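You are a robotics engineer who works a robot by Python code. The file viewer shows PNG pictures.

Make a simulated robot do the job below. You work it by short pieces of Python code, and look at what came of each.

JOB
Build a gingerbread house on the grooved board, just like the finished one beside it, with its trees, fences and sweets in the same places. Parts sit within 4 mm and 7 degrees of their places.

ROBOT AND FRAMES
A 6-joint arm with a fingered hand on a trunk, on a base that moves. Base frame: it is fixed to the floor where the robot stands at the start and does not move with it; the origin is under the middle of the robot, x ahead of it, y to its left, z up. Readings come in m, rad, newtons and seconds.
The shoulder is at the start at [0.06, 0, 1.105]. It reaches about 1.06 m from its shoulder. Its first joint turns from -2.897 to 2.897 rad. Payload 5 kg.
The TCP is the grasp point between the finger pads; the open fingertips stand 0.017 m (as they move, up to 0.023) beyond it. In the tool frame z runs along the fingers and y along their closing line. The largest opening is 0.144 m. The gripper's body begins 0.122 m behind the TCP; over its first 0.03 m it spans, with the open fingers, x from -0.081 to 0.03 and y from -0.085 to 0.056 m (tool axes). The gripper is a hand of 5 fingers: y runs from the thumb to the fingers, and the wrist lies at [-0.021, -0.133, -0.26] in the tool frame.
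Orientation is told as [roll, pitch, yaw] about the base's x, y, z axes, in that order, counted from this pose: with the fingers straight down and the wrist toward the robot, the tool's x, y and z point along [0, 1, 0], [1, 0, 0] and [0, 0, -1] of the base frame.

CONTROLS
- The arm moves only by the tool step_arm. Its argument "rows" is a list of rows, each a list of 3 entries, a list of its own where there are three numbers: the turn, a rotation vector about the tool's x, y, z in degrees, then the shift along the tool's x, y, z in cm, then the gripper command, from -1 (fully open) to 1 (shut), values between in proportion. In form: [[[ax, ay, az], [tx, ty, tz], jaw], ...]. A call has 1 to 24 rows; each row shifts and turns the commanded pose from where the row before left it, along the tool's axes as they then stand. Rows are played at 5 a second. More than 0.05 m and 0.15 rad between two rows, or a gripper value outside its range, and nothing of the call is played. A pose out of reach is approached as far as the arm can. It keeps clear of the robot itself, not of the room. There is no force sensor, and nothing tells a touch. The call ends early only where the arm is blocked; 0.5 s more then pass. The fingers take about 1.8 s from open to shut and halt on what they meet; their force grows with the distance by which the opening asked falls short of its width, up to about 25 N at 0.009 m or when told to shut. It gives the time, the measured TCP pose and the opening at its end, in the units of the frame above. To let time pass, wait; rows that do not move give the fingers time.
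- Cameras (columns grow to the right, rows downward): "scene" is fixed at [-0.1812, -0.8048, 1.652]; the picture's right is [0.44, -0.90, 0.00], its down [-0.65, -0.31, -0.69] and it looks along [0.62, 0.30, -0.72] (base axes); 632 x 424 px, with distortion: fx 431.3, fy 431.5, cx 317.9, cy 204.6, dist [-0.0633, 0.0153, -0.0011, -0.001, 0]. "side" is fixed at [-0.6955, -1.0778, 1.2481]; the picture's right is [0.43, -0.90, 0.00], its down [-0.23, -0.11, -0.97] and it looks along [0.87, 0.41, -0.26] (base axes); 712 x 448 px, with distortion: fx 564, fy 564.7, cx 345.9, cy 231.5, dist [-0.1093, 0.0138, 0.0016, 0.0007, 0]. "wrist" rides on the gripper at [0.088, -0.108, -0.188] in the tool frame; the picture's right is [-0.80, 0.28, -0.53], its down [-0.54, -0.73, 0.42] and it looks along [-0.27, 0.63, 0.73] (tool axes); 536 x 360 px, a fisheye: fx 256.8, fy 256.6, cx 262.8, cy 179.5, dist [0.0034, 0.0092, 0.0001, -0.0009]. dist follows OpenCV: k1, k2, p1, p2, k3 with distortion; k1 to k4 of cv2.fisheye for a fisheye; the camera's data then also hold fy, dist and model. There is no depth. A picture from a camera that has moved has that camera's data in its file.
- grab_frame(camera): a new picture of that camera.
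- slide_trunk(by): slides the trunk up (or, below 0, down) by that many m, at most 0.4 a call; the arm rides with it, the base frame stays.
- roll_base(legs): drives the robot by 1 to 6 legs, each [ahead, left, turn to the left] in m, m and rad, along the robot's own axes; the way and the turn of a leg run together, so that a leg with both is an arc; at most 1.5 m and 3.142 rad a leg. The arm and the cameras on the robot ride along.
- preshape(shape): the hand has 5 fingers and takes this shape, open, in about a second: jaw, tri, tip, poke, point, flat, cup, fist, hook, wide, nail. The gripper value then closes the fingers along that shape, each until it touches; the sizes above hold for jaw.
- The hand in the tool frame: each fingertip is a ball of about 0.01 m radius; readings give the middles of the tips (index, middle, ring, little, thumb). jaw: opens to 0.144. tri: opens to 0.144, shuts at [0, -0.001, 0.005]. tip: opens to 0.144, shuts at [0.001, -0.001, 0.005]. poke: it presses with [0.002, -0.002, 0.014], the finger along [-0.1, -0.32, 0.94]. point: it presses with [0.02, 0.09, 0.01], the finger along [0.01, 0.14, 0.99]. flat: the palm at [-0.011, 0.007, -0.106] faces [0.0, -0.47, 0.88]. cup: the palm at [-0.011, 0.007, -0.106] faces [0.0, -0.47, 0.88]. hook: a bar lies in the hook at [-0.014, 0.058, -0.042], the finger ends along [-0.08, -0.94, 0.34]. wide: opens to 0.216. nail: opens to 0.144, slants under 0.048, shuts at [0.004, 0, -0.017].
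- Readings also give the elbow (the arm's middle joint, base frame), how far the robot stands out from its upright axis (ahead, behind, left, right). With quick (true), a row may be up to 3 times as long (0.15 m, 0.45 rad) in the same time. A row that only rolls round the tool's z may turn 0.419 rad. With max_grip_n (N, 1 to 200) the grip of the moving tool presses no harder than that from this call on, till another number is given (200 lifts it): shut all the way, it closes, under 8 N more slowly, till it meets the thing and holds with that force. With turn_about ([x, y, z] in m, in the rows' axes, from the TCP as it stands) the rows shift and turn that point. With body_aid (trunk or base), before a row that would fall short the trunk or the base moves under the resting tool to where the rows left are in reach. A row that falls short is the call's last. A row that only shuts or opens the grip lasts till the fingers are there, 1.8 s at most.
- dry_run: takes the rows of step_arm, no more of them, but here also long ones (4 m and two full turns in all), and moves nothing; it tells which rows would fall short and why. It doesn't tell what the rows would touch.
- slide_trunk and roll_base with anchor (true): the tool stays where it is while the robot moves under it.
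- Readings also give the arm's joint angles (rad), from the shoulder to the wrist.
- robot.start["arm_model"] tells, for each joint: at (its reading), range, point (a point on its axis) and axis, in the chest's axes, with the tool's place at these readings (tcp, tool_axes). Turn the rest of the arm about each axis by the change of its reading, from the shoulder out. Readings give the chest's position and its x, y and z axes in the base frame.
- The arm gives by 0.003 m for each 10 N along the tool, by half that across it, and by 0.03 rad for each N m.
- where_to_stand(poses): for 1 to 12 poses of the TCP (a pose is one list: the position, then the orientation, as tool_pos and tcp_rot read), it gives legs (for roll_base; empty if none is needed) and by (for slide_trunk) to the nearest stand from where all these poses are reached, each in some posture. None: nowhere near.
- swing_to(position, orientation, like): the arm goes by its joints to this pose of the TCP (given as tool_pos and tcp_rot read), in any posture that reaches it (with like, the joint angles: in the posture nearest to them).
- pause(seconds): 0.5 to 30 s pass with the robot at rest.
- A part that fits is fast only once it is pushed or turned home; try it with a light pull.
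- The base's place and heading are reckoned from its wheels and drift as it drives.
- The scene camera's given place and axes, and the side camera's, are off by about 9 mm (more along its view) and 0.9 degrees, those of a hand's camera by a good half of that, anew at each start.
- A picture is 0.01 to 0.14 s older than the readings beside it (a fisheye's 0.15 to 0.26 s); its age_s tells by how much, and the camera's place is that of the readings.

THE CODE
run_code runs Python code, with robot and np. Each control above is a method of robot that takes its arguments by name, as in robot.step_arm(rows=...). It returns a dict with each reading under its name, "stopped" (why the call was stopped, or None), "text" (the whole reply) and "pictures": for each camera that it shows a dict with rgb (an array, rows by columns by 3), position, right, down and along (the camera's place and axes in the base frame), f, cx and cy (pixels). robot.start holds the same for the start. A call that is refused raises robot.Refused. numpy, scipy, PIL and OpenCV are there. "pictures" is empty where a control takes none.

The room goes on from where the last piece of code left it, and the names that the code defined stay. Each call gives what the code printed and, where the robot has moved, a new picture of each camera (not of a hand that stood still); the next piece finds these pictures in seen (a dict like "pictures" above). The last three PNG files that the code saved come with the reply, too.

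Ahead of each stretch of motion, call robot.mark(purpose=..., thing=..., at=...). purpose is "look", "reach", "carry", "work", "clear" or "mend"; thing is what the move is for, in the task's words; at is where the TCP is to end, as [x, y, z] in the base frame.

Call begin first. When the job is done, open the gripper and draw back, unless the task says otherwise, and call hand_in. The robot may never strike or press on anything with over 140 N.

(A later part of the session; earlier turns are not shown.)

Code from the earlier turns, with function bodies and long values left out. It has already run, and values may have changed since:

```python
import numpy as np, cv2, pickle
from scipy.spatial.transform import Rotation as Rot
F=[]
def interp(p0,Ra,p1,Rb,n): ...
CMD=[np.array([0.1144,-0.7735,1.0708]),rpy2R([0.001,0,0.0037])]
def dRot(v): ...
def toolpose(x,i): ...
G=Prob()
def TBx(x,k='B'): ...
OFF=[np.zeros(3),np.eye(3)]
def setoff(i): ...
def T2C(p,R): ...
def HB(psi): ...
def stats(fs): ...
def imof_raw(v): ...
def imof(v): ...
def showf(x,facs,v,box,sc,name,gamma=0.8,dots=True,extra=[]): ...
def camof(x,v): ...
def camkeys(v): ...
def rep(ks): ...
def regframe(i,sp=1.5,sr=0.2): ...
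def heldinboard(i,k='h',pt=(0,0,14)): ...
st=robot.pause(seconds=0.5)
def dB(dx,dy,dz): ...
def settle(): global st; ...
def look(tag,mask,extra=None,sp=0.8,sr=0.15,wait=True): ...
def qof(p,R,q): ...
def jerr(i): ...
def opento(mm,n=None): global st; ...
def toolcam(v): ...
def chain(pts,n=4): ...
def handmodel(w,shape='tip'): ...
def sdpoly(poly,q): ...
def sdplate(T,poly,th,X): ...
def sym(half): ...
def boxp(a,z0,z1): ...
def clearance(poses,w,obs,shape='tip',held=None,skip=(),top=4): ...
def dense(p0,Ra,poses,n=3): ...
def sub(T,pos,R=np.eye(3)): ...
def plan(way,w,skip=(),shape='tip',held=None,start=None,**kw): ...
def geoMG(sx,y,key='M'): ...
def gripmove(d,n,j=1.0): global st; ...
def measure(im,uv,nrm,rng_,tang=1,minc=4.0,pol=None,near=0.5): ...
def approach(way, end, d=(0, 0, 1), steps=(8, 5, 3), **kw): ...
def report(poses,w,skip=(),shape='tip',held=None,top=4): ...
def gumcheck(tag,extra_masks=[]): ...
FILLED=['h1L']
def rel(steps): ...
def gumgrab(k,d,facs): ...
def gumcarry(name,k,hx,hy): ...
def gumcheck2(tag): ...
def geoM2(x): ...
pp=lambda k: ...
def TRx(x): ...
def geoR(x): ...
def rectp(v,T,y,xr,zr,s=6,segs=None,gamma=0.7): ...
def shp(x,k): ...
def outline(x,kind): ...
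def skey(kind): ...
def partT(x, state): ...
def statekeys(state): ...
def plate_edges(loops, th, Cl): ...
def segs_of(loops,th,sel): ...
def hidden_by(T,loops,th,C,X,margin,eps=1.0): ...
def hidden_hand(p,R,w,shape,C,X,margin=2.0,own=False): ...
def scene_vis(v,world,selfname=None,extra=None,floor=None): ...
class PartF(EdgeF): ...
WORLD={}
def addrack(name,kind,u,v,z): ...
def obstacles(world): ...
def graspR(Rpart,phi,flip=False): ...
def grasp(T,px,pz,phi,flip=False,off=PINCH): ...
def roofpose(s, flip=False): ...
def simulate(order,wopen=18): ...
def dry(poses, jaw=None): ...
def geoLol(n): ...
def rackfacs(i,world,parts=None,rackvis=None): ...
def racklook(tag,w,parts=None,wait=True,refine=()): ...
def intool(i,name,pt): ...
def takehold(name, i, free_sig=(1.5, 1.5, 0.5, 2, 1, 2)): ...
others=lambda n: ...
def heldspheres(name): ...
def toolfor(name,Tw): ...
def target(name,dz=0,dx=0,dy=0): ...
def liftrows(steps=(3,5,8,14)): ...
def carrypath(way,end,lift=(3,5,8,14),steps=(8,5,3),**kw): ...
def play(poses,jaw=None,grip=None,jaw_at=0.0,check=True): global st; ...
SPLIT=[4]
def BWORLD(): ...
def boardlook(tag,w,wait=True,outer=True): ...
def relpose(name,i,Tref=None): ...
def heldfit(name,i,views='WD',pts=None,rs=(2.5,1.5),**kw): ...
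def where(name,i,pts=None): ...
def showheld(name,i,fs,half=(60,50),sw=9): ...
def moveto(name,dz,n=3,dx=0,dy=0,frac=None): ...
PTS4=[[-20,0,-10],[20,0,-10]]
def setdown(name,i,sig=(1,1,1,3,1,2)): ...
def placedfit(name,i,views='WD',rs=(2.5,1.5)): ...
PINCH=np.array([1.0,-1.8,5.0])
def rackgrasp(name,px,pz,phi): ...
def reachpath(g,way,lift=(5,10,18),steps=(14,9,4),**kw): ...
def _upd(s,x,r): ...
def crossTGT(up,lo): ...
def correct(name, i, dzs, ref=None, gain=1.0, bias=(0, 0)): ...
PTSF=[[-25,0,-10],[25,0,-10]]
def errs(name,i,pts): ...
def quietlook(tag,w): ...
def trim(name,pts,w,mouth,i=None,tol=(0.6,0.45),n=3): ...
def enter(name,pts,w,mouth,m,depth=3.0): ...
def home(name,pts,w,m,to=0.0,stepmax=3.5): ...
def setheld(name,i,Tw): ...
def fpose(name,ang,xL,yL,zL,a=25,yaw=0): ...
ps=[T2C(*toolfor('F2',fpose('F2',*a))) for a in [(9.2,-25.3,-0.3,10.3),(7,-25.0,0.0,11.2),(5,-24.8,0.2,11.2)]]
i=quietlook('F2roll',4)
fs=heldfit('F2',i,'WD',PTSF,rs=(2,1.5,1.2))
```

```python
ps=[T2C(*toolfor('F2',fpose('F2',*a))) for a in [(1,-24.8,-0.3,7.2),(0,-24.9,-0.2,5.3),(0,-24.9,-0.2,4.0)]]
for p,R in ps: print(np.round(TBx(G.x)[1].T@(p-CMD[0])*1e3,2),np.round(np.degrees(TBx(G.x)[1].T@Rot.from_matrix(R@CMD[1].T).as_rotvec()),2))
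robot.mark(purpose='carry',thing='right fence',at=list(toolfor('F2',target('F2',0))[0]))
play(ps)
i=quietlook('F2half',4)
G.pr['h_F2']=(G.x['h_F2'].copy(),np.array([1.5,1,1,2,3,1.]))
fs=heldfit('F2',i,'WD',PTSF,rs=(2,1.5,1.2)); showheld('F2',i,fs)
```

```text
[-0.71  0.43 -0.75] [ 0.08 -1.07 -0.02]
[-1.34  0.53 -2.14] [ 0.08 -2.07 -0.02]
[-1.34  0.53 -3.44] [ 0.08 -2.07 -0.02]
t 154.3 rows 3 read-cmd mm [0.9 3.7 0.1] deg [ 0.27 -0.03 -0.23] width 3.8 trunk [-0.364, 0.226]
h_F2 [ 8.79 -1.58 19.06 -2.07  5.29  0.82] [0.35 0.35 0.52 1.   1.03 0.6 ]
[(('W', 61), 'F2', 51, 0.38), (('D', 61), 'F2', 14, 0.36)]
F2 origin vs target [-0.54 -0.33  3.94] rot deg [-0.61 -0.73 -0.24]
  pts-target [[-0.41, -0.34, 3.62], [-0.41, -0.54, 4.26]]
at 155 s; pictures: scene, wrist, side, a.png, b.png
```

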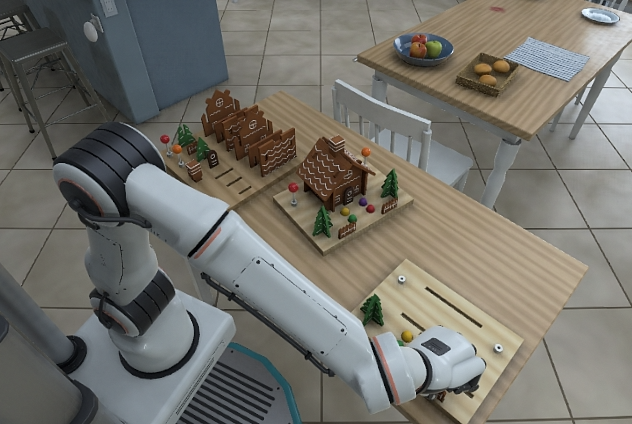

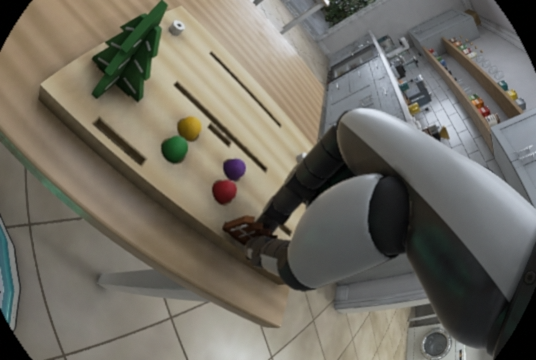

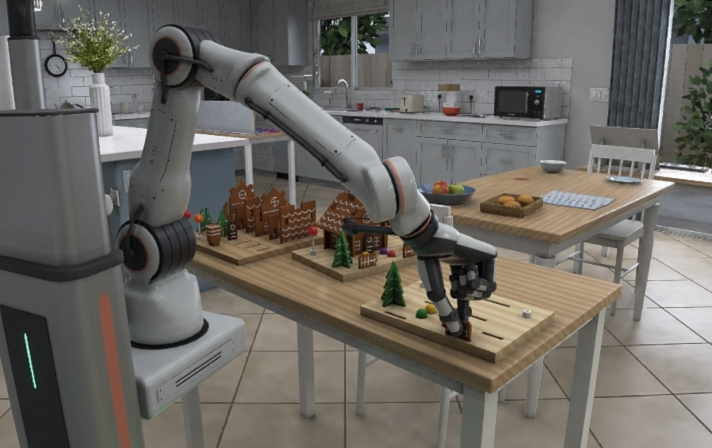

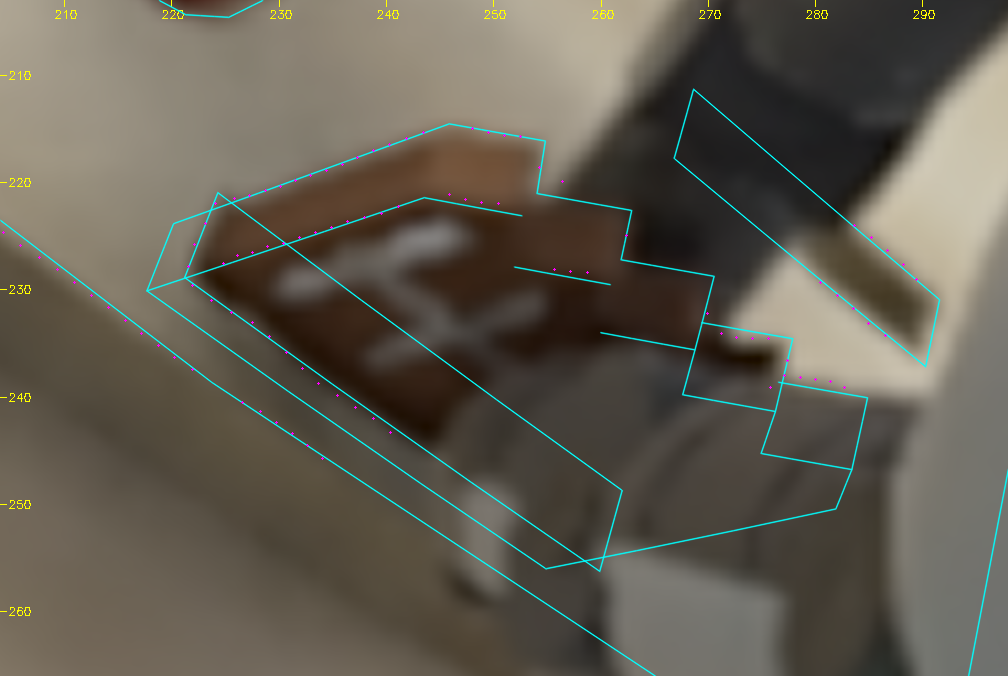

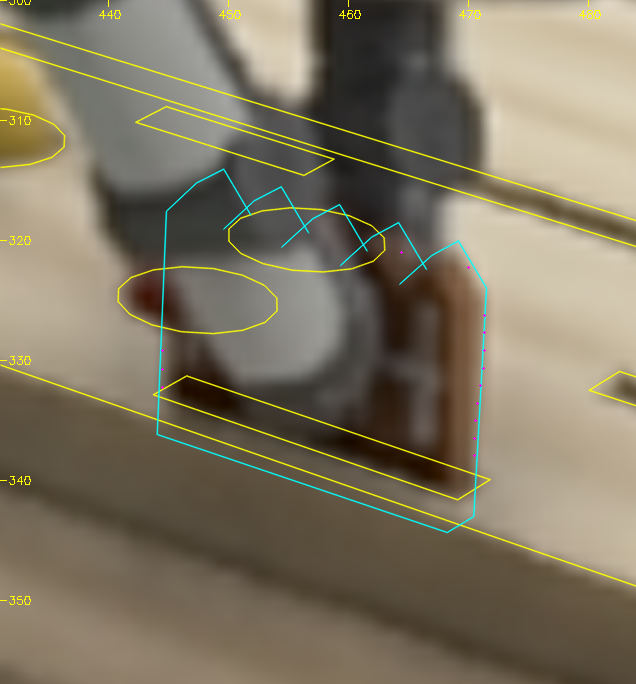

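```python
rel([(0.2,0.2,-2.2),(0.2,0.2,-3.7)])
i=quietlook('F2home',4); print(np.round(errs('F2',i,PTSF),2))
setdown('F2',i); FILLED.append('fR')
robot.mark(purpose='clear',thing='right fence',at=list(CMD[0]))
opento(20)
i=quietlook('F2rel',20); fs=placedfit('F2',i); showheld('F2',i,fs)
```

```text
t 155.4 rows 2 read-cmd mm [-0.7  2.9  1.4] deg [ 0.27 -0.03 -0.23] width 3.8 trunk [-0.364, 0.226]
[[ 0.05 -0.34  1.19]
 [ 0.05 -0.55  1.82]]
t 157.4 width 20.1 None
b_F2 [  70.16 -104.55    1.4    -0.28   -0.11   -1.15] [0.38 0.42 0.43 1.04 0.77 0.58]
[(('W', 63), 'F2', 55, 0.24), (('D', 63), 'F2', 11, 0.67)]
F2 origin vs target [ 0.16 -0.55  1.4 ] rot deg [-0.28 -0.11 -1.15]
at 158 s; pictures: scene, wrist, side, a.png, b.png
```

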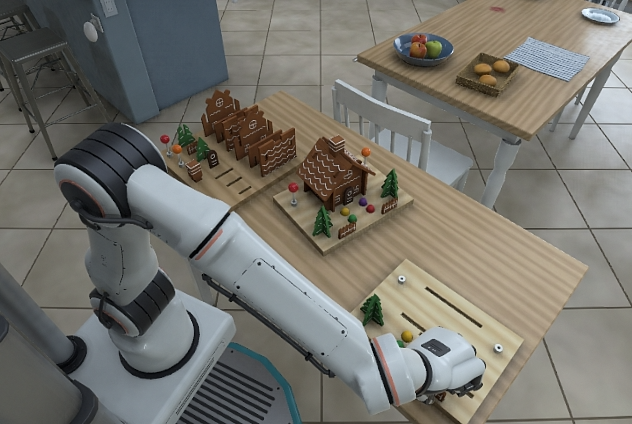

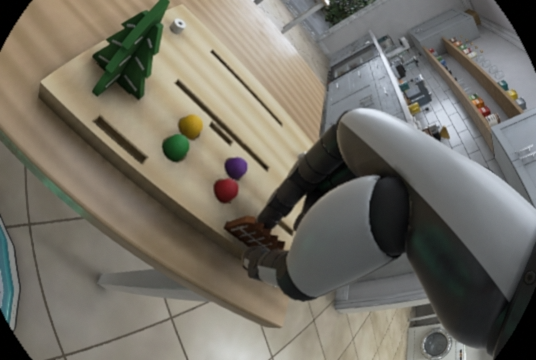

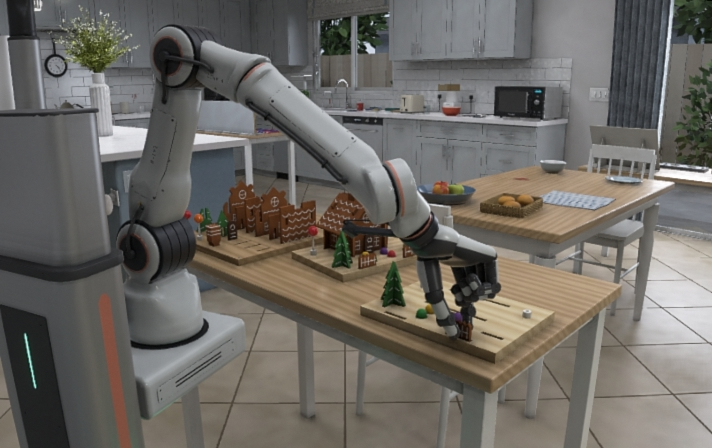

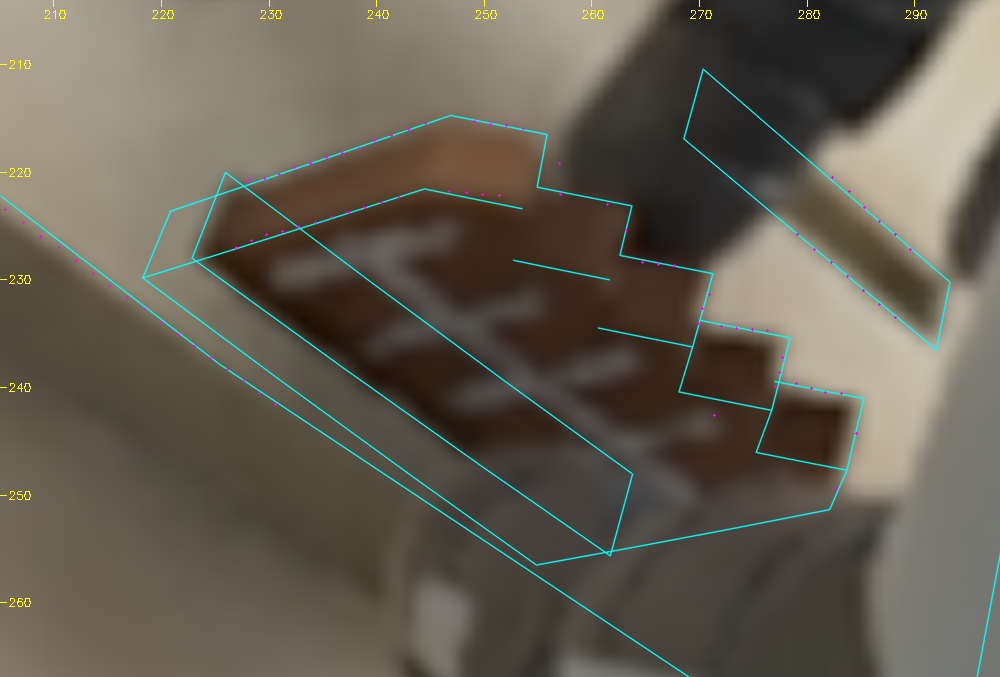

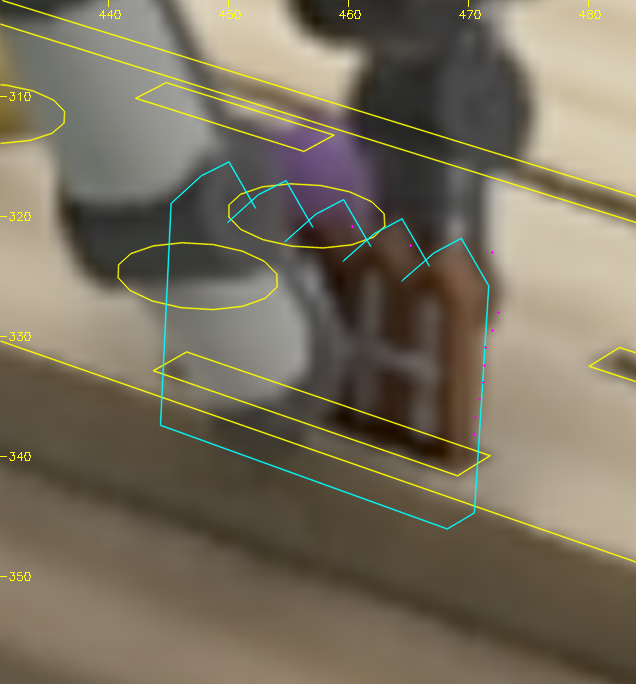

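```python
setoff(57)
OBS=obstacles(WORLD)
g=rackgrasp('T1',0,50,5); print(g[0], np.round(np.degrees(Rot.from_matrix(g[1]@HB(0).T).as_rotvec()),1))
way=[(np.array([0.25,-0.80,0.955]),HB(5)),(np.array([0.44,-0.61,0.995]),HB(30)),(np.array([0.50,-0.41,1.04]),HB(55)),(np.array([0.56,-0.15,1.01]),HB(85)),(g[0]+[0,-0.01,0.085],g[1])]
ps=reachpath(g,way); report(ps,20,skip=('F2','T1'),top=6); report(ps,20,top=3); dry(ps)
```

```text
true-cmd [0.   1.4  1.13] [ 0.01  0.37 -0.01]
[0.5982 0.0187 0.8756] [-5.  -2.5 88.8]
35 rows err 0.0 smin 0.091 step 0.15 q [-0.39  0.3   0.    1.74  0.45  0.82 -1.52] [(6.7, 'board', 'thumb', 0), (19.9, 'F1', 'thumb', 104), (24.5, 'G1', 'little', 104), (24.5, 'table', 'thumb', 0), (28.0, 'gRed', 'index', 0), (33.3, 'gPur', 'index', 0)]
35 rows err 0.0 smin 0.091 step 0.15 q [-0.39  0.3   0.    1.74  0.45  0.82 -1.52] [(4.1, 'F2', 'thumb', 0), (6.4, 'T1', 'thumb', 104), (6.7, 'board', 'thumb', 0)]
every row is in reach
at 158 s; pictures: scene, wrist, side
```

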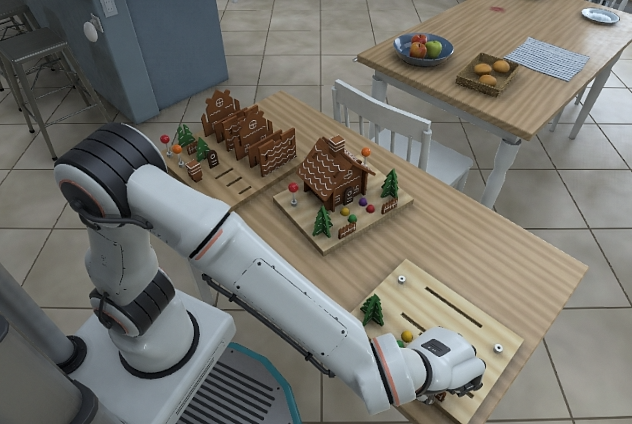

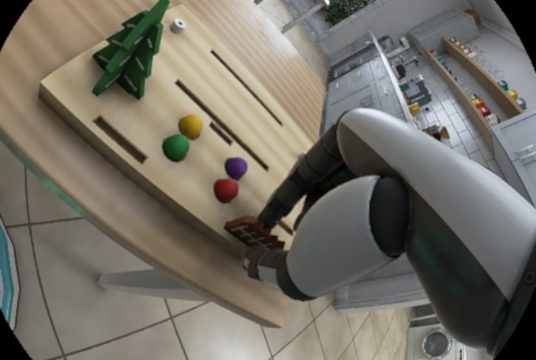

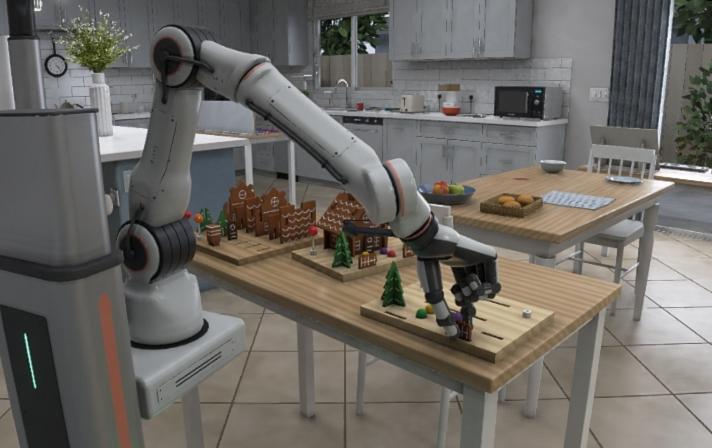

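```python
import io,contextlib
for k in range(36,len(F)):
    if 'cmd' in F[k]:
        p,R=toolpose(G.x,k); print(k,F[k]['tag'],np.round(F[k]['cmd'][0],3),'true-cmd',np.round((p-F[k]['cmd'][0])*1e3,1),np.round(np.degrees(Rot.from_matrix(R@F[k]['cmd'][1].T).as_rotvec()),2),'true-read',np.round((p-F[k]['p'])*1e3,1))
print(SPLIT)
```

```text
36 T4mouth [ 0.295 -0.707  0.886] true-cmd [1.  1.9 0.7] [ 0.   -0.06 -0.02] true-read [ 0.7  0.2 -0.5]
37 T4enter [ 0.294 -0.706  0.882] true-cmd [0.6 2.2 1.3] [ 0.   -0.06 -0.05] true-read [ 0.6 -1.1 -0.1]
38 T4home [ 0.294 -0.706  0.873] true-cmd [0.9 1.4 2. ] [ 0.04 -0.06 -0.02] true-read [ 1.   0.4 -0.1]
39 T4free [ 0.294 -0.706  0.873] true-cmd [0.8 1.1 0.1] [ 0.01 -0.06 -0.01] true-read [-0.9 -1.3 -0.8]
40 aroundT3 [ 0.535 -0.162  0.888] true-cmd [2.  0.4 0.3] [-0.21 -0.   -0.04] true-read [-1.  -0.2  0.5]
41 gripT3 [ 0.534 -0.162  0.888] true-cmd [1.9 1.  0.5] [-0.23  0.03 -0.05] true-read [-1.   0.1 -0.4]
42 T3over [ 0.295 -0.703  0.981] true-cmd [-1.6  1.3  0.9] [-0.19  0.1  -0.02] true-read [-0.8 -0.1 -0.1]
43 T3low [ 0.296 -0.704  0.968] true-cmd [0.7 2.4 1.1] [ 0.23  0.13 -0.22] true-read [-0.5 -0.4 -0.7]
44 T3low2 [ 0.294 -0.705  0.966] true-cmd [-0.7  2.8  1.1] [ 0.23  0.12 -0.23] true-read [-1.5 -0.1  0.9]
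45 T3mid [ 0.295 -0.706  0.937] true-cmd [0.4 2.4 0.3] [ 0.22  0.13 -0.25] true-read [-0.8  0.1 -0.1]
46 T3eng [ 0.295 -0.706  0.933] true-cmd [-0.   1.9  1.6] [ 0.22  0.12 -0.23] true-read [-0.8  0.4  0.5]
47 T3eng2 [ 0.294 -0.705  0.929] true-cmd [-0.5  2.5  0.9] [ 0.22  0.12 -0.2 ] true-read [0.  0.2 0.7]
48 T3down [ 0.294 -0.705  0.905] true-cmd [-1.   1.8  1. ] [ 0.26  0.08 -0.21] true-read [ 0.3 -0.9  0.3]
49 T3free [ 0.294 -0.705  0.905] true-cmd [-1.1  1.8  1.2] [ 0.28  0.08 -0.2 ] true-read [ 0.3 -0.9  0.3]
50 aroundF2 [ 0.523 -0.209  0.843] true-cmd [ 1.3  1.2 -0.5] [ 0.24 -0.11 -0.2 ] true-read [-0.6  0.7 -0.9]
51 gripF2 [ 0.523 -0.209  0.843] true-cmd [ 1.3  1.2 -0.5] [ 0.24 -0.06 -0.22] true-read [-0.5  0.7 -0.9]
52 F2over [ 0.195 -0.868  0.867] true-cmd [-1.2  1.   0.1] [-0.05  0.02 -0.01] true-read [-0.5 -1.7  0.6]
53 F2trim [ 0.196 -0.868  0.855] true-cmd [-0.8  2.   1.2] [ 0.07  0.41 -0.02] true-read [-0.5 -0.2 -0.3]
54 F2trim [ 0.196 -0.869  0.853] true-cmd [0.2 2.1 1.4] [ 0.06  0.41 -0.02] true-read [ 0.5 -1.   0.3]
55 F2trim [ 0.195 -0.869  0.853] true-cmd [0.1 1.6 1. ] [ 0.04  0.38 -0.04] true-read [ 0.5 -1.4  1.3]
56 F2enter [ 0.195 -0.869  0.849] true-cmd [0.1 1.5 4.2] [-0.11  0.31 -0.07] true-read [ 0.3 -1.3  0.5]
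57 F2up [ 0.194 -0.868  0.852] true-cmd [0.  1.4 1.1] [ 0.01  0.37 -0.01] true-read [ 0.5 -0.8  1.2]
58 F2enter [ 0.194 -0.868  0.849] true-cmd [-0.3  1.9  2.5] [ 0.01  0.39 -0.08] true-read [ 0.1 -0.8  1.7]
59 F2home [ 0.194 -0.868  0.84 ] true-cmd [-0.9 -0.6  5.2] [-0.21  0.33 -0.16] true-read [ 0.7 -1.   1.3]
60 F2roll [ 0.194 -0.869  0.849] true-cmd [-0.7  1.9  0.2] [-0.06  0.1  -0.06] true-read [-0.3 -1.   1.3]
61 F2half [ 0.195 -0.868  0.845] true-cmd [-0.4  2.5  0.3] [ 0.28  0.1  -0.08] true-read [-1.3 -1.2  0.1]
62 F2home [ 0.195 -0.868  0.842] true-cmd [-0.7  2.3  1.6] [ 0.29  0.09 -0.09] true-read [-0.  -0.8  0.2]
63 F2rel [ 0.195 -0.868  0.842] true-cmd [-0.7  2.4  1.2] [ 0.29  0.1  -0.1 ] true-read [ 0.4 -0.3  0.3]
[4]
at 158 s; pictures: none, as the robot has not moved
```

```python
def useoff(where_):
    OFF[0]=np.array({'B':[0,1.9,0.9],'R':[1.6,0.8,0.0]}[where_])*1e-3; OFF[1]=np.eye(3)
useoff('R')
ps=reachpath(g,way); report(ps,20,skip=('F2','T1'),top=3)
robot.mark(purpose='reach',thing='right tree, lower half',at=list(g[0]))
SPLIT[0]=24
play(ps)
i=racklook('aroundT1',20); print(intool(i,'T1',[0,0,50]),PINCH)
fs=F[i]['facs']; stats(fs); showf(G.x,fs,('W',i),(100,60,400,340),3.5,'a.png',gamma=0.7)
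```

```text
35 rows err 0.0 smin 0.091 step 0.15 q [-0.39  0.3   0.    1.73  0.45  0.83 -1.51] [(6.7, 'board', 'thumb', 0), (20.6, 'F1', 'thumb', 104), (24.5, 'table', 'thumb', 0)]
t 165.9 rows 35 read-cmd mm [ 2.7  2.8 -1. ] deg [-0.03  0.27 -0.18] width 20.1 trunk [-0.364, 0.226]
w64 [-0.24 -1.17  0.24 -0.23 -0.17  0.37] [0.09 0.05 0.21 0.09 0.07 0.03]
true-cmd [ 3.1   1.5  -1.15] [-0.25  0.04  0.24]
[ 2.1929 -2.8312  3.7532] [ 1.  -1.8  5. ]
[(('W', 64), 'T2', 77, 0.53), (('W', 64), 'F1', 24, 0.85), (('W', 64), 'T1', 70, 1.01), (('W', 64), 'W1', 173, 0.53), (('W', 64), 'G1', 40, 0.93), (('W', 64), 'rack', 95, 0.45), (('W', 64), 'lolR', 24, 0.41), (('W', 64), 'lolO', 24, 0.41)]
at 166 s; pictures: scene, wrist, side, a.png
```

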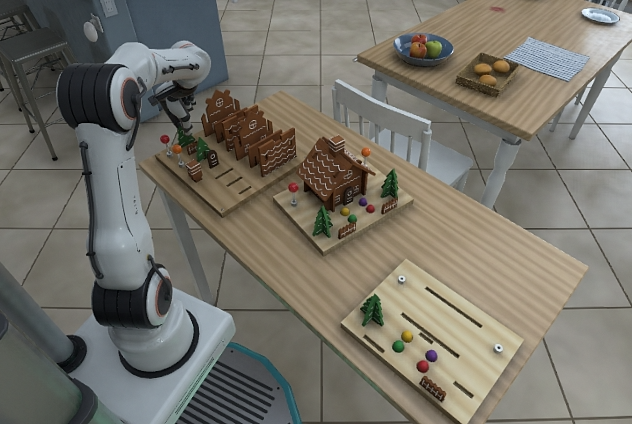

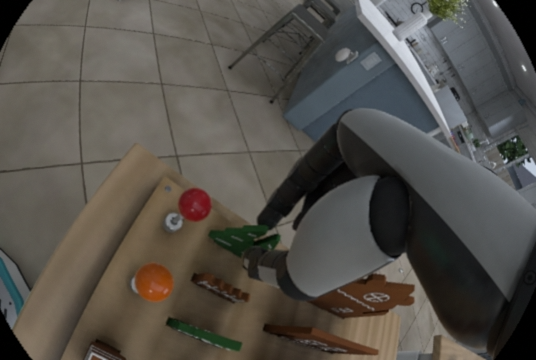

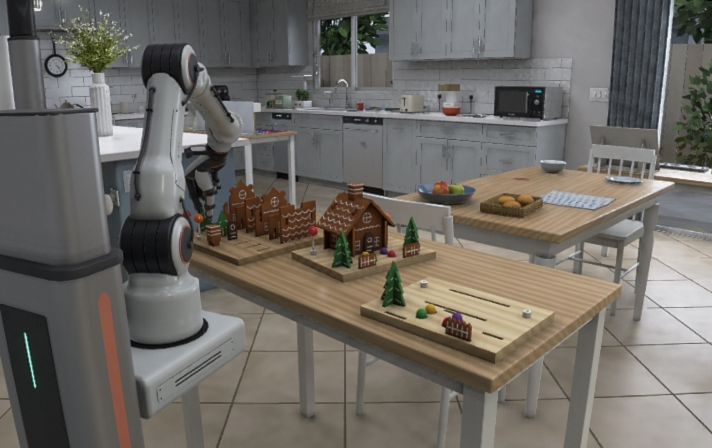

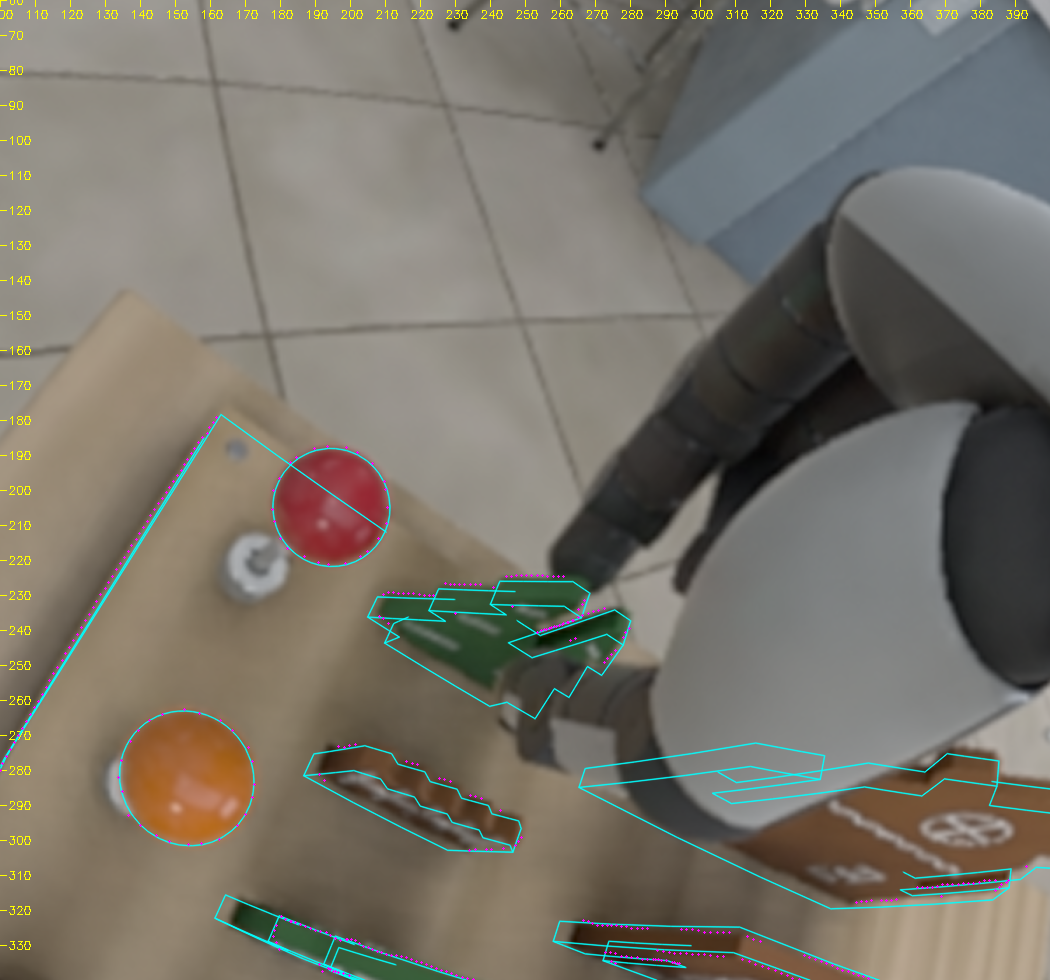

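```python
k='r_T1'; G.pr[k]=(G.x[k].copy(),np.array([1.5,1.5,0.5,1,1,1.]))
fs=[PartF(('W',i),'T1',WORLD)]; G.solve(fs,free=[k],rs=(2.5,1.5)); rep([k]); stats(fs)
e=intool(i,'T1',[0,0,50])-PINCH; print(e)
d=CMD[1]@np.array([e[0]*0.8,e[1]*0.7,0])*1e-3
gripmove(d,12)
i=racklook('gripT1',4,others('T1')); fs=takehold('T1',i); showf(G.x,fs,('W',i),(190,200,310,290),8,'a.png',gamma=0.7)
```

```text
r_T1 [ 97.   312.86   1.09  -0.58  -0.14  -0.32] [0.63 0.58 0.47 0.53 0.6  0.62]
[(('W', 64), 'T1', 94, 0.43)]
[ 1.5046  0.2448 -1.3735]
t 168.7 width 0.2 None tips [[2.9, 9.0, 6.5], [-12.1, -4.2, -83.0], [1.0, -12.4, 3.4]] read-cmd [2.8 2.4 0.7]
w65 [-0.54 -0.17  0.1  -0.21 -0.12  0.25] [0.09 0.05 0.22 0.09 0.07 0.03]
true-cmd [1.51 0.15 0.31] [-0.16 -0.03  0.14]
r_T1 [ 96.18 312.11   1.05  -0.55  -0.57   0.52] [0.72 0.73 0.49 0.7  0.77 1.12]
[(('W', 65), 'T1', 54, 0.4)]
h_T1 [ 5.4996 -1.0723 54.9525] [-0.39  4.51  0.4 ]
at 169 s; pictures: scene, wrist, side, a.png
```

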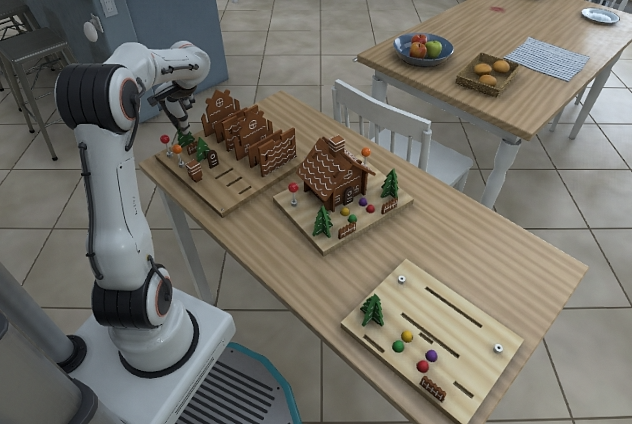

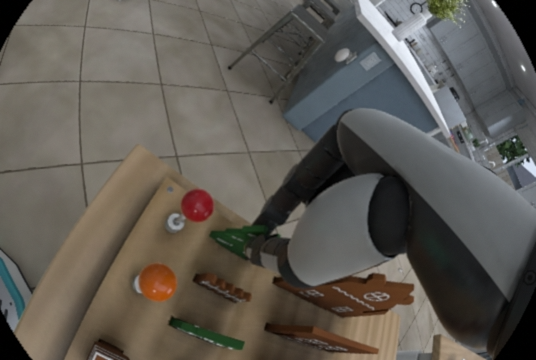

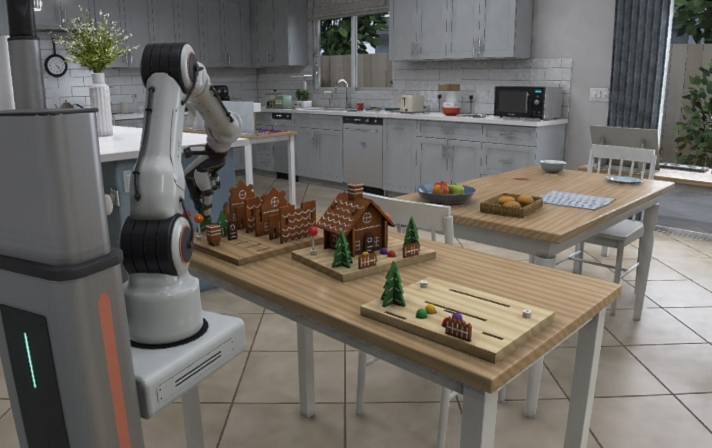

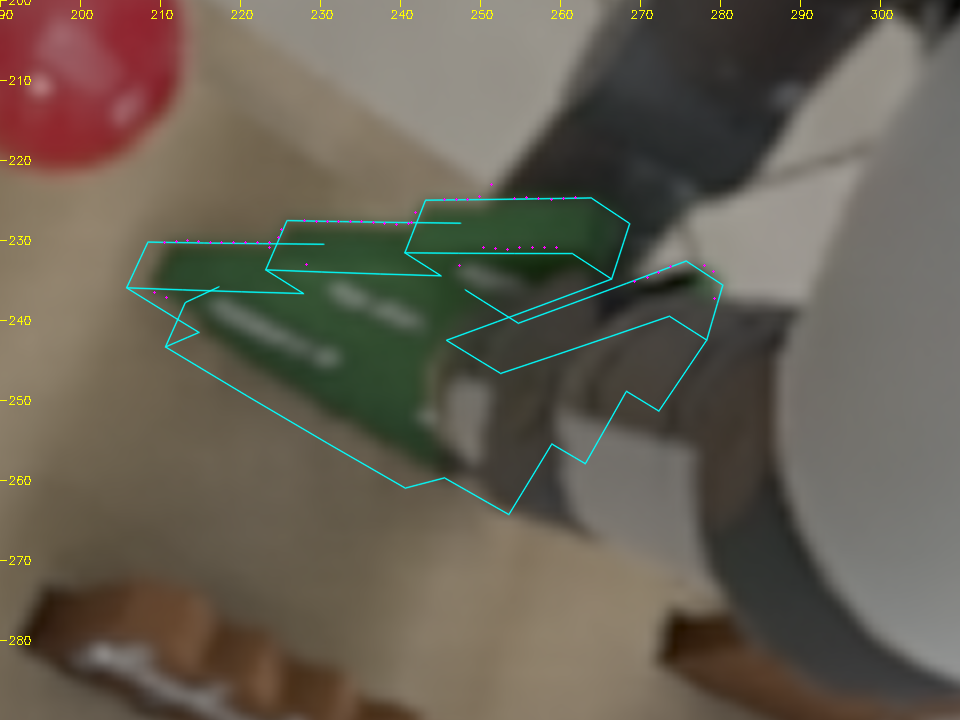

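```python
OBS=obstacles(WORLD); useoff('B')
e=T2C(*toolfor('T1',target('T1',24)))
way=[(CMD[0]+[-0.005,-0.01,0.115],CMD[1]),(np.array([0.55,-0.17,1.03]),HB(82)),(np.array([0.50,-0.41,1.05]),HB(55)),(np.array([0.44,-0.61,1.01]),HB(30)),(e[0]+[0.03,0.05,0.06],HB(3)@(HB(0).T@e[1]))]
ps=carrypath(way,e); report(ps,4,held=heldspheres('T1'),top=6); dry(ps); print(e[0])
```

```text
37 rows err 0.0 smin 0.092 step 0.09 q [ 1.52  0.39  0.    1.54  0.38  1.17 -1.88] [(-11.7, 'rack', 'held', 0), (6.0, 'table', 'held', 0), (9.5, 'board', 'held', 110), (17.5, 'lolR', 'held', 15), (25.9, 'G1', 'little', 0), (27.8, 'F1', 'thumb', 0)]
every row is in reach
[ 0.2249 -0.919   0.8993]
at 169 s; pictures: scene, wrist, side
```

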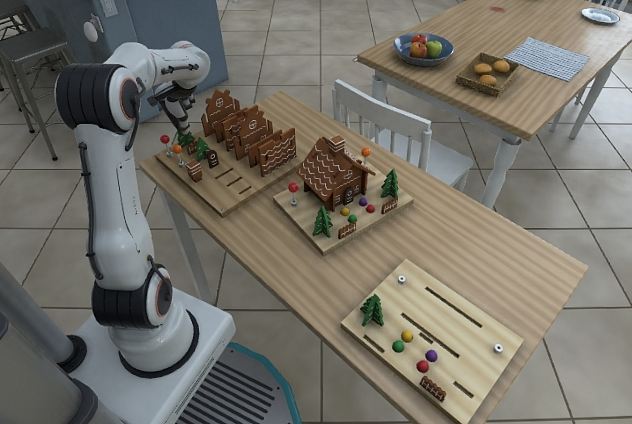

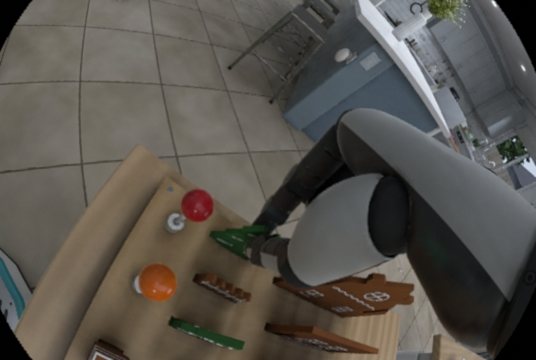

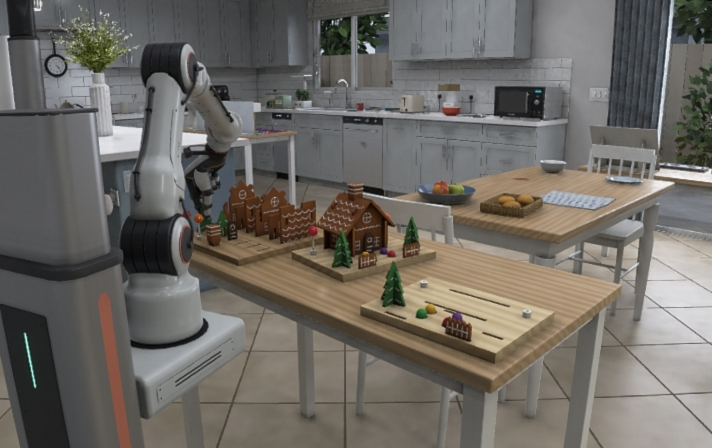

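```python
robot.mark(purpose='carry',thing='right tree, lower half',at=list(toolfor('T1',target('T1',0))[0]))
play(ps)
i=boardlook('T1over',4)
G.pr['h_T1']=(G.x['h_T1'].copy(),np.array([2,2.5,1.0,3,3,3.]))
fs=heldfit('T1',i,'WDS',PTS4,rs=(3,2,1.5)); showheld('T1',i,fs)
```

```text
t 178.3 rows 37 read-cmd mm [-0.9  2.  -0.8] deg [-0.18  0.06 -0.16] width 0.1 trunk [-0.364, 0.226]
w66 [ 1.15 -0.02  0.27 -0.01  0.04  0.02] [0.09 0.2  0.22 0.07 0.05 0.03]
[(('W', 66), 'board', 673, 0.18)]
true-cmd [-0.1   2.72 -0.85] [-0.19  0.13 -0.11]
h_T1 [ 3.23 -1.25 54.54  1.85 -2.89 -0.56] [0.42 0.34 0.62 0.39 0.62 0.79]
[(('W', 66), 'T1', 36, 0.66), (('D', 66), 'T1', 42, 0.74)]
T1 origin vs target [ 1.69 -0.61 22.84] rot deg [ 1.78 -3.11 -0.67]
  pts-target [[2.26, -0.05, 21.77], [2.2, -0.55, 23.94]]
at 179 s; pictures: scene, wrist, side, a.png, b.png, c.png
```

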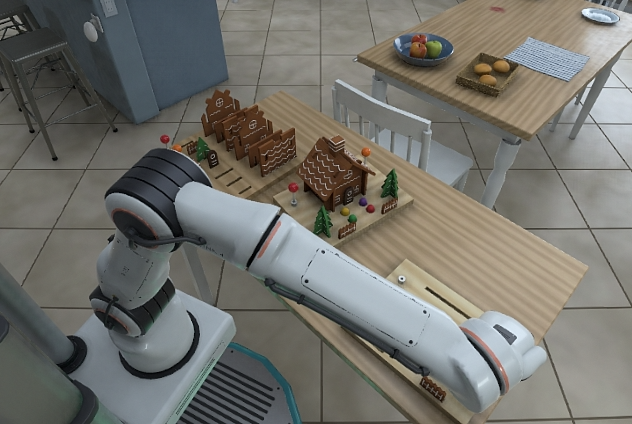

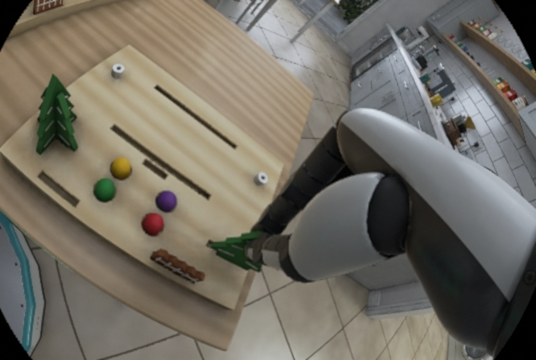

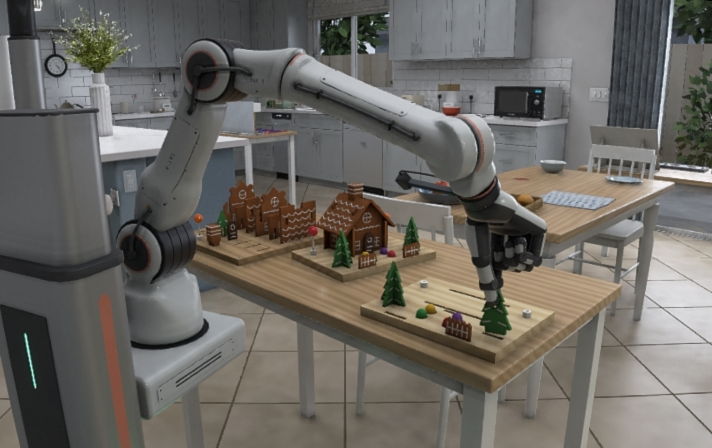

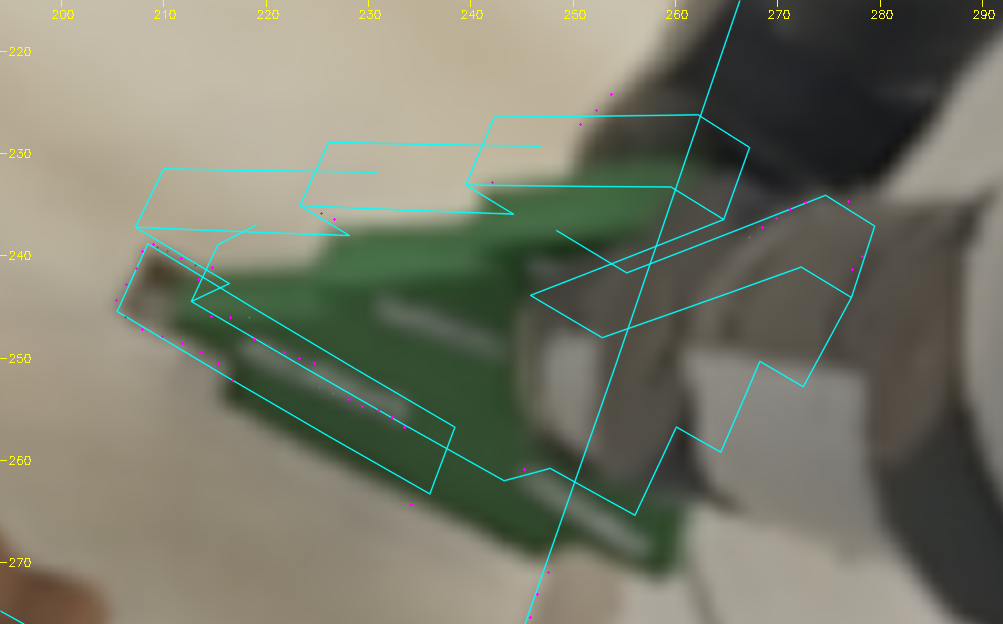

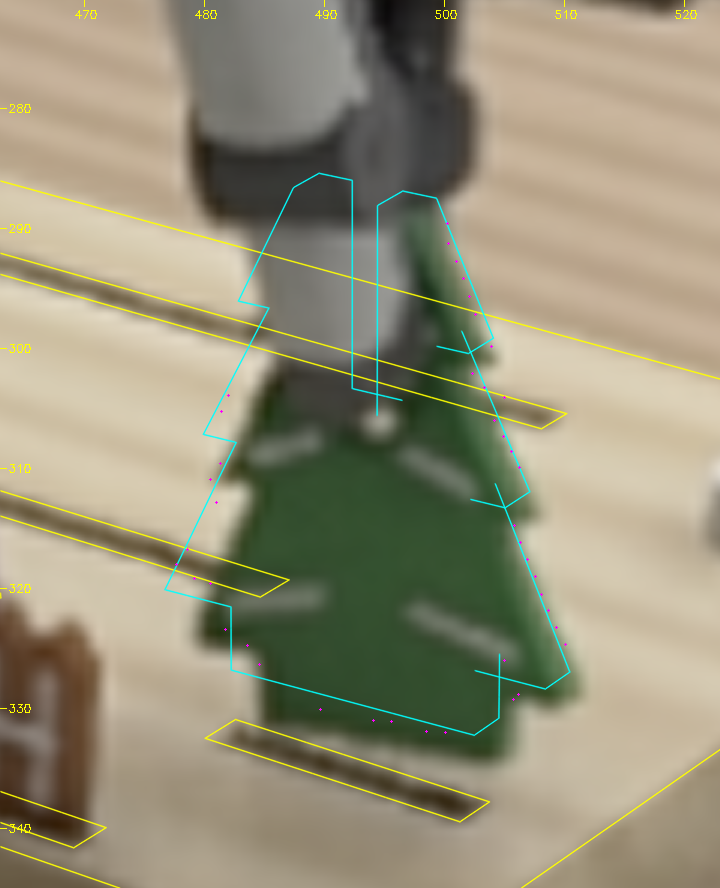

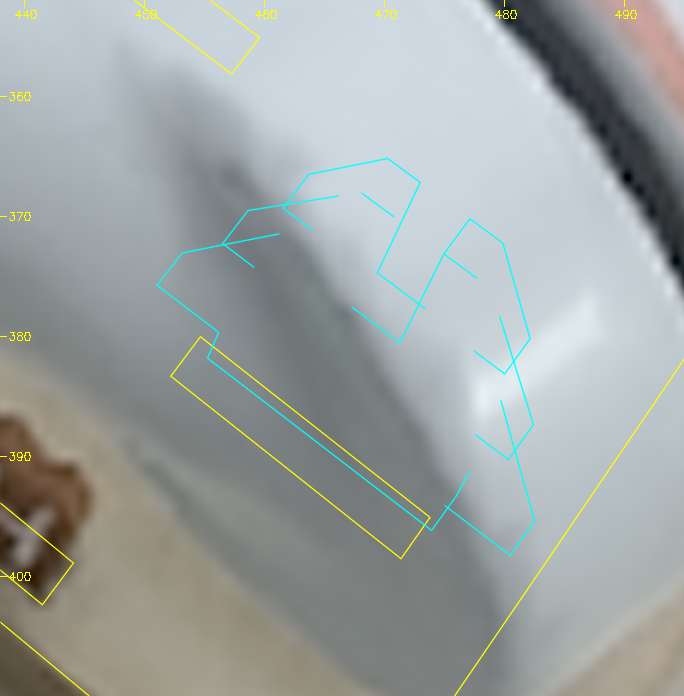

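```python
def multifit(name,i,views,pts,starts,sig=(3,3,2,4,4,4.),rs=(3,2,1.5),about=(0,0,50)):
    k=WORLD[name][1][1]; T0=relpose(name,i)[0]; best=[]
    for s in starts:
        Rr=Rot.from_rotvec(np.radians(s[3:])).as_matrix(); a=np.array(about,float)
        setheld(name,i,sub(T0,a-Rr@a+np.array(s[:3],float),Rr)); G.pr[k]=(G.x[k].copy(),np.array(sig,float))
        with contextlib.redirect_stdout(io.StringIO()): fs=heldfit(name,i,views,pts,rs=rs)
        sc=sum(np.sum(np.exp(-(f.res(G.x)*f.sig)**2/(2*0.4**2))) for f in fs)
        best.append((sc,G.x[k].copy(),s))
    best.sort(key=lambda b:-b[0])
    for b in best[:4]: print(round(b[0],1),np.round(b[1],1),b[2])
    G.x[k]=best[0][1]; G.pr[k]=(G.x[k].copy(),np.array(sig,float))
    return heldfit(name,i,views,pts,rs=(2,1.5,1.2))
fs=multifit('T1',i,'WD',PTS4,[(0,dy,0,rx,0,rz) for dy in (-2,-4) for rx in (-6,-9,-12) for rz in (0,4)]); showheld('T1',i,fs)
```

```text
136.3 [-3.5 -7.6 57.5 -1.7 -7.5 -0.4] (0, -4, 0, -6, 0, 4)
132.0 [-3.5 -7.6 57.5 -1.6 -7.5 -0.5] (0, -4, 0, -6, 0, 0)
127.4 [-3.3 -7.5 57.5 -1.8 -7.3 -0.3] (0, -2, 0, -9, 0, 4)
96.3 [-0.8 -8.1 57.1 -2.5 -5.1  3.3] (0, -4, 0, -9, 0, 4)
h_T1 [-3.53 -7.56 57.57 -1.66 -7.63 -0.53] [0.22 0.17 0.3  0.26 0.36 0.47]
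[(('W', 66), 'T1', 98, 0.26), (('D', 66), 'T1', 56, 0.2)]
T1 origin vs target [ 8.63 -6.96 20.34] rot deg [-1.73 -7.86 -0.64]
  pts-target [[10.18, -7.09, 17.7], [9.8, -7.45, 23.17]]
at 179 s; pictures: a.png, b.png
```

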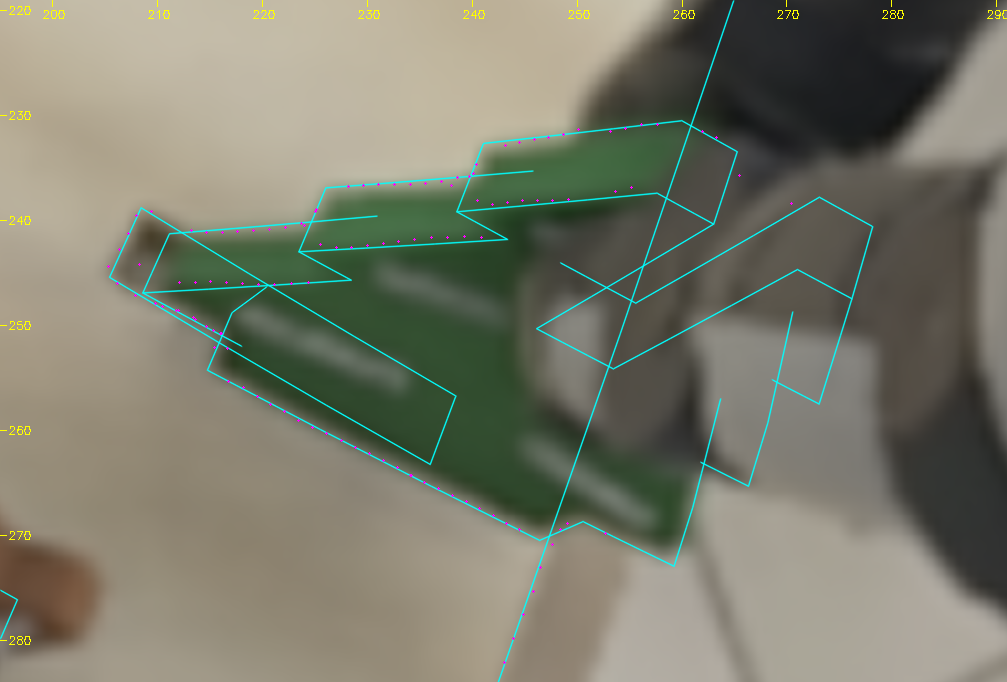

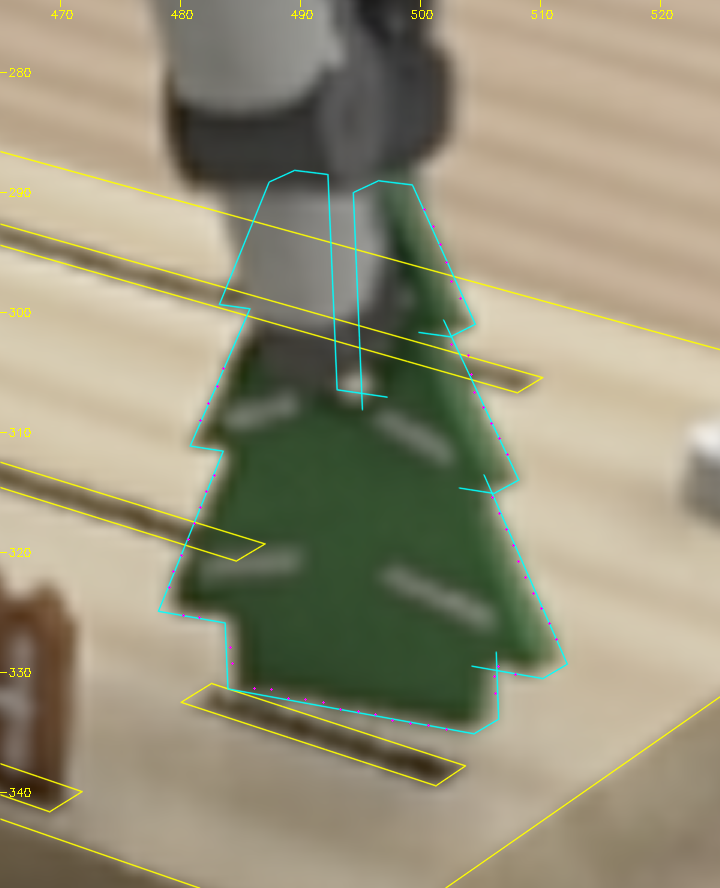

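```python
print(np.round(np.array(st['fingertips'])*1e3,1).tolist())
e=T2C(*toolfor('T1',target('T1',13.5)))
ps=interp(CMD[0],CMD[1],e[0],e[1],4); report(ps,4,held=heldspheres('T1'),top=4)
moveto('T1',13.5,4)
i=quietlook('T1low',4)
G.pr['h_T1']=(G.x['h_T1'].copy(),np.array([1.5,1.5,1.0,2,2,2.]))
fs=heldfit('T1',i,'WD',PTS4,rs=(3,2,1.5)); showheld('T1',i,fs)
```

```text
[[2.7, 4.7, 5.1], [-12.4, -3.7, -81.2], [-34.7, -7.8, -91.7], [-52.3, -9.1, -98.0], [-1.8, -12.3, 4.9]]
4 rows err 0.0 smin 0.102 step 0.06 q [ 1.55  0.49  0.    1.43  0.36  1.34 -1.88] [(0.7, 'board', 'held', 11), (20.2, 'table', 'held', 11), (33.2, 'F2', 'held', 0), (40.2, 'gPur', 'held', 11)]
t 180.1 rows 4 read-cmd mm [-1.1  3.7  0.3] deg [ 0.15 -0.   -0.34] width 0.1 trunk [-0.364, 0.226]
h_T1 [-4.08 -9.09 57.29 -2.96 -8.06 -2.27] [0.26 0.23 0.41 0.3  0.41 0.58]
[(('W', 67), 'T1', 99, 0.58), (('D', 67), 'T1', 50, 0.24)]
T1 origin vs target [ 0.05 -1.61 14.9 ] rot deg [-1.5  -0.11 -1.77]
  pts-target [[0.08, -1.25, 14.86], [0.06, -2.49, 14.96]]
at 181 s; pictures: scene, wrist, side, a.png, b.png
```

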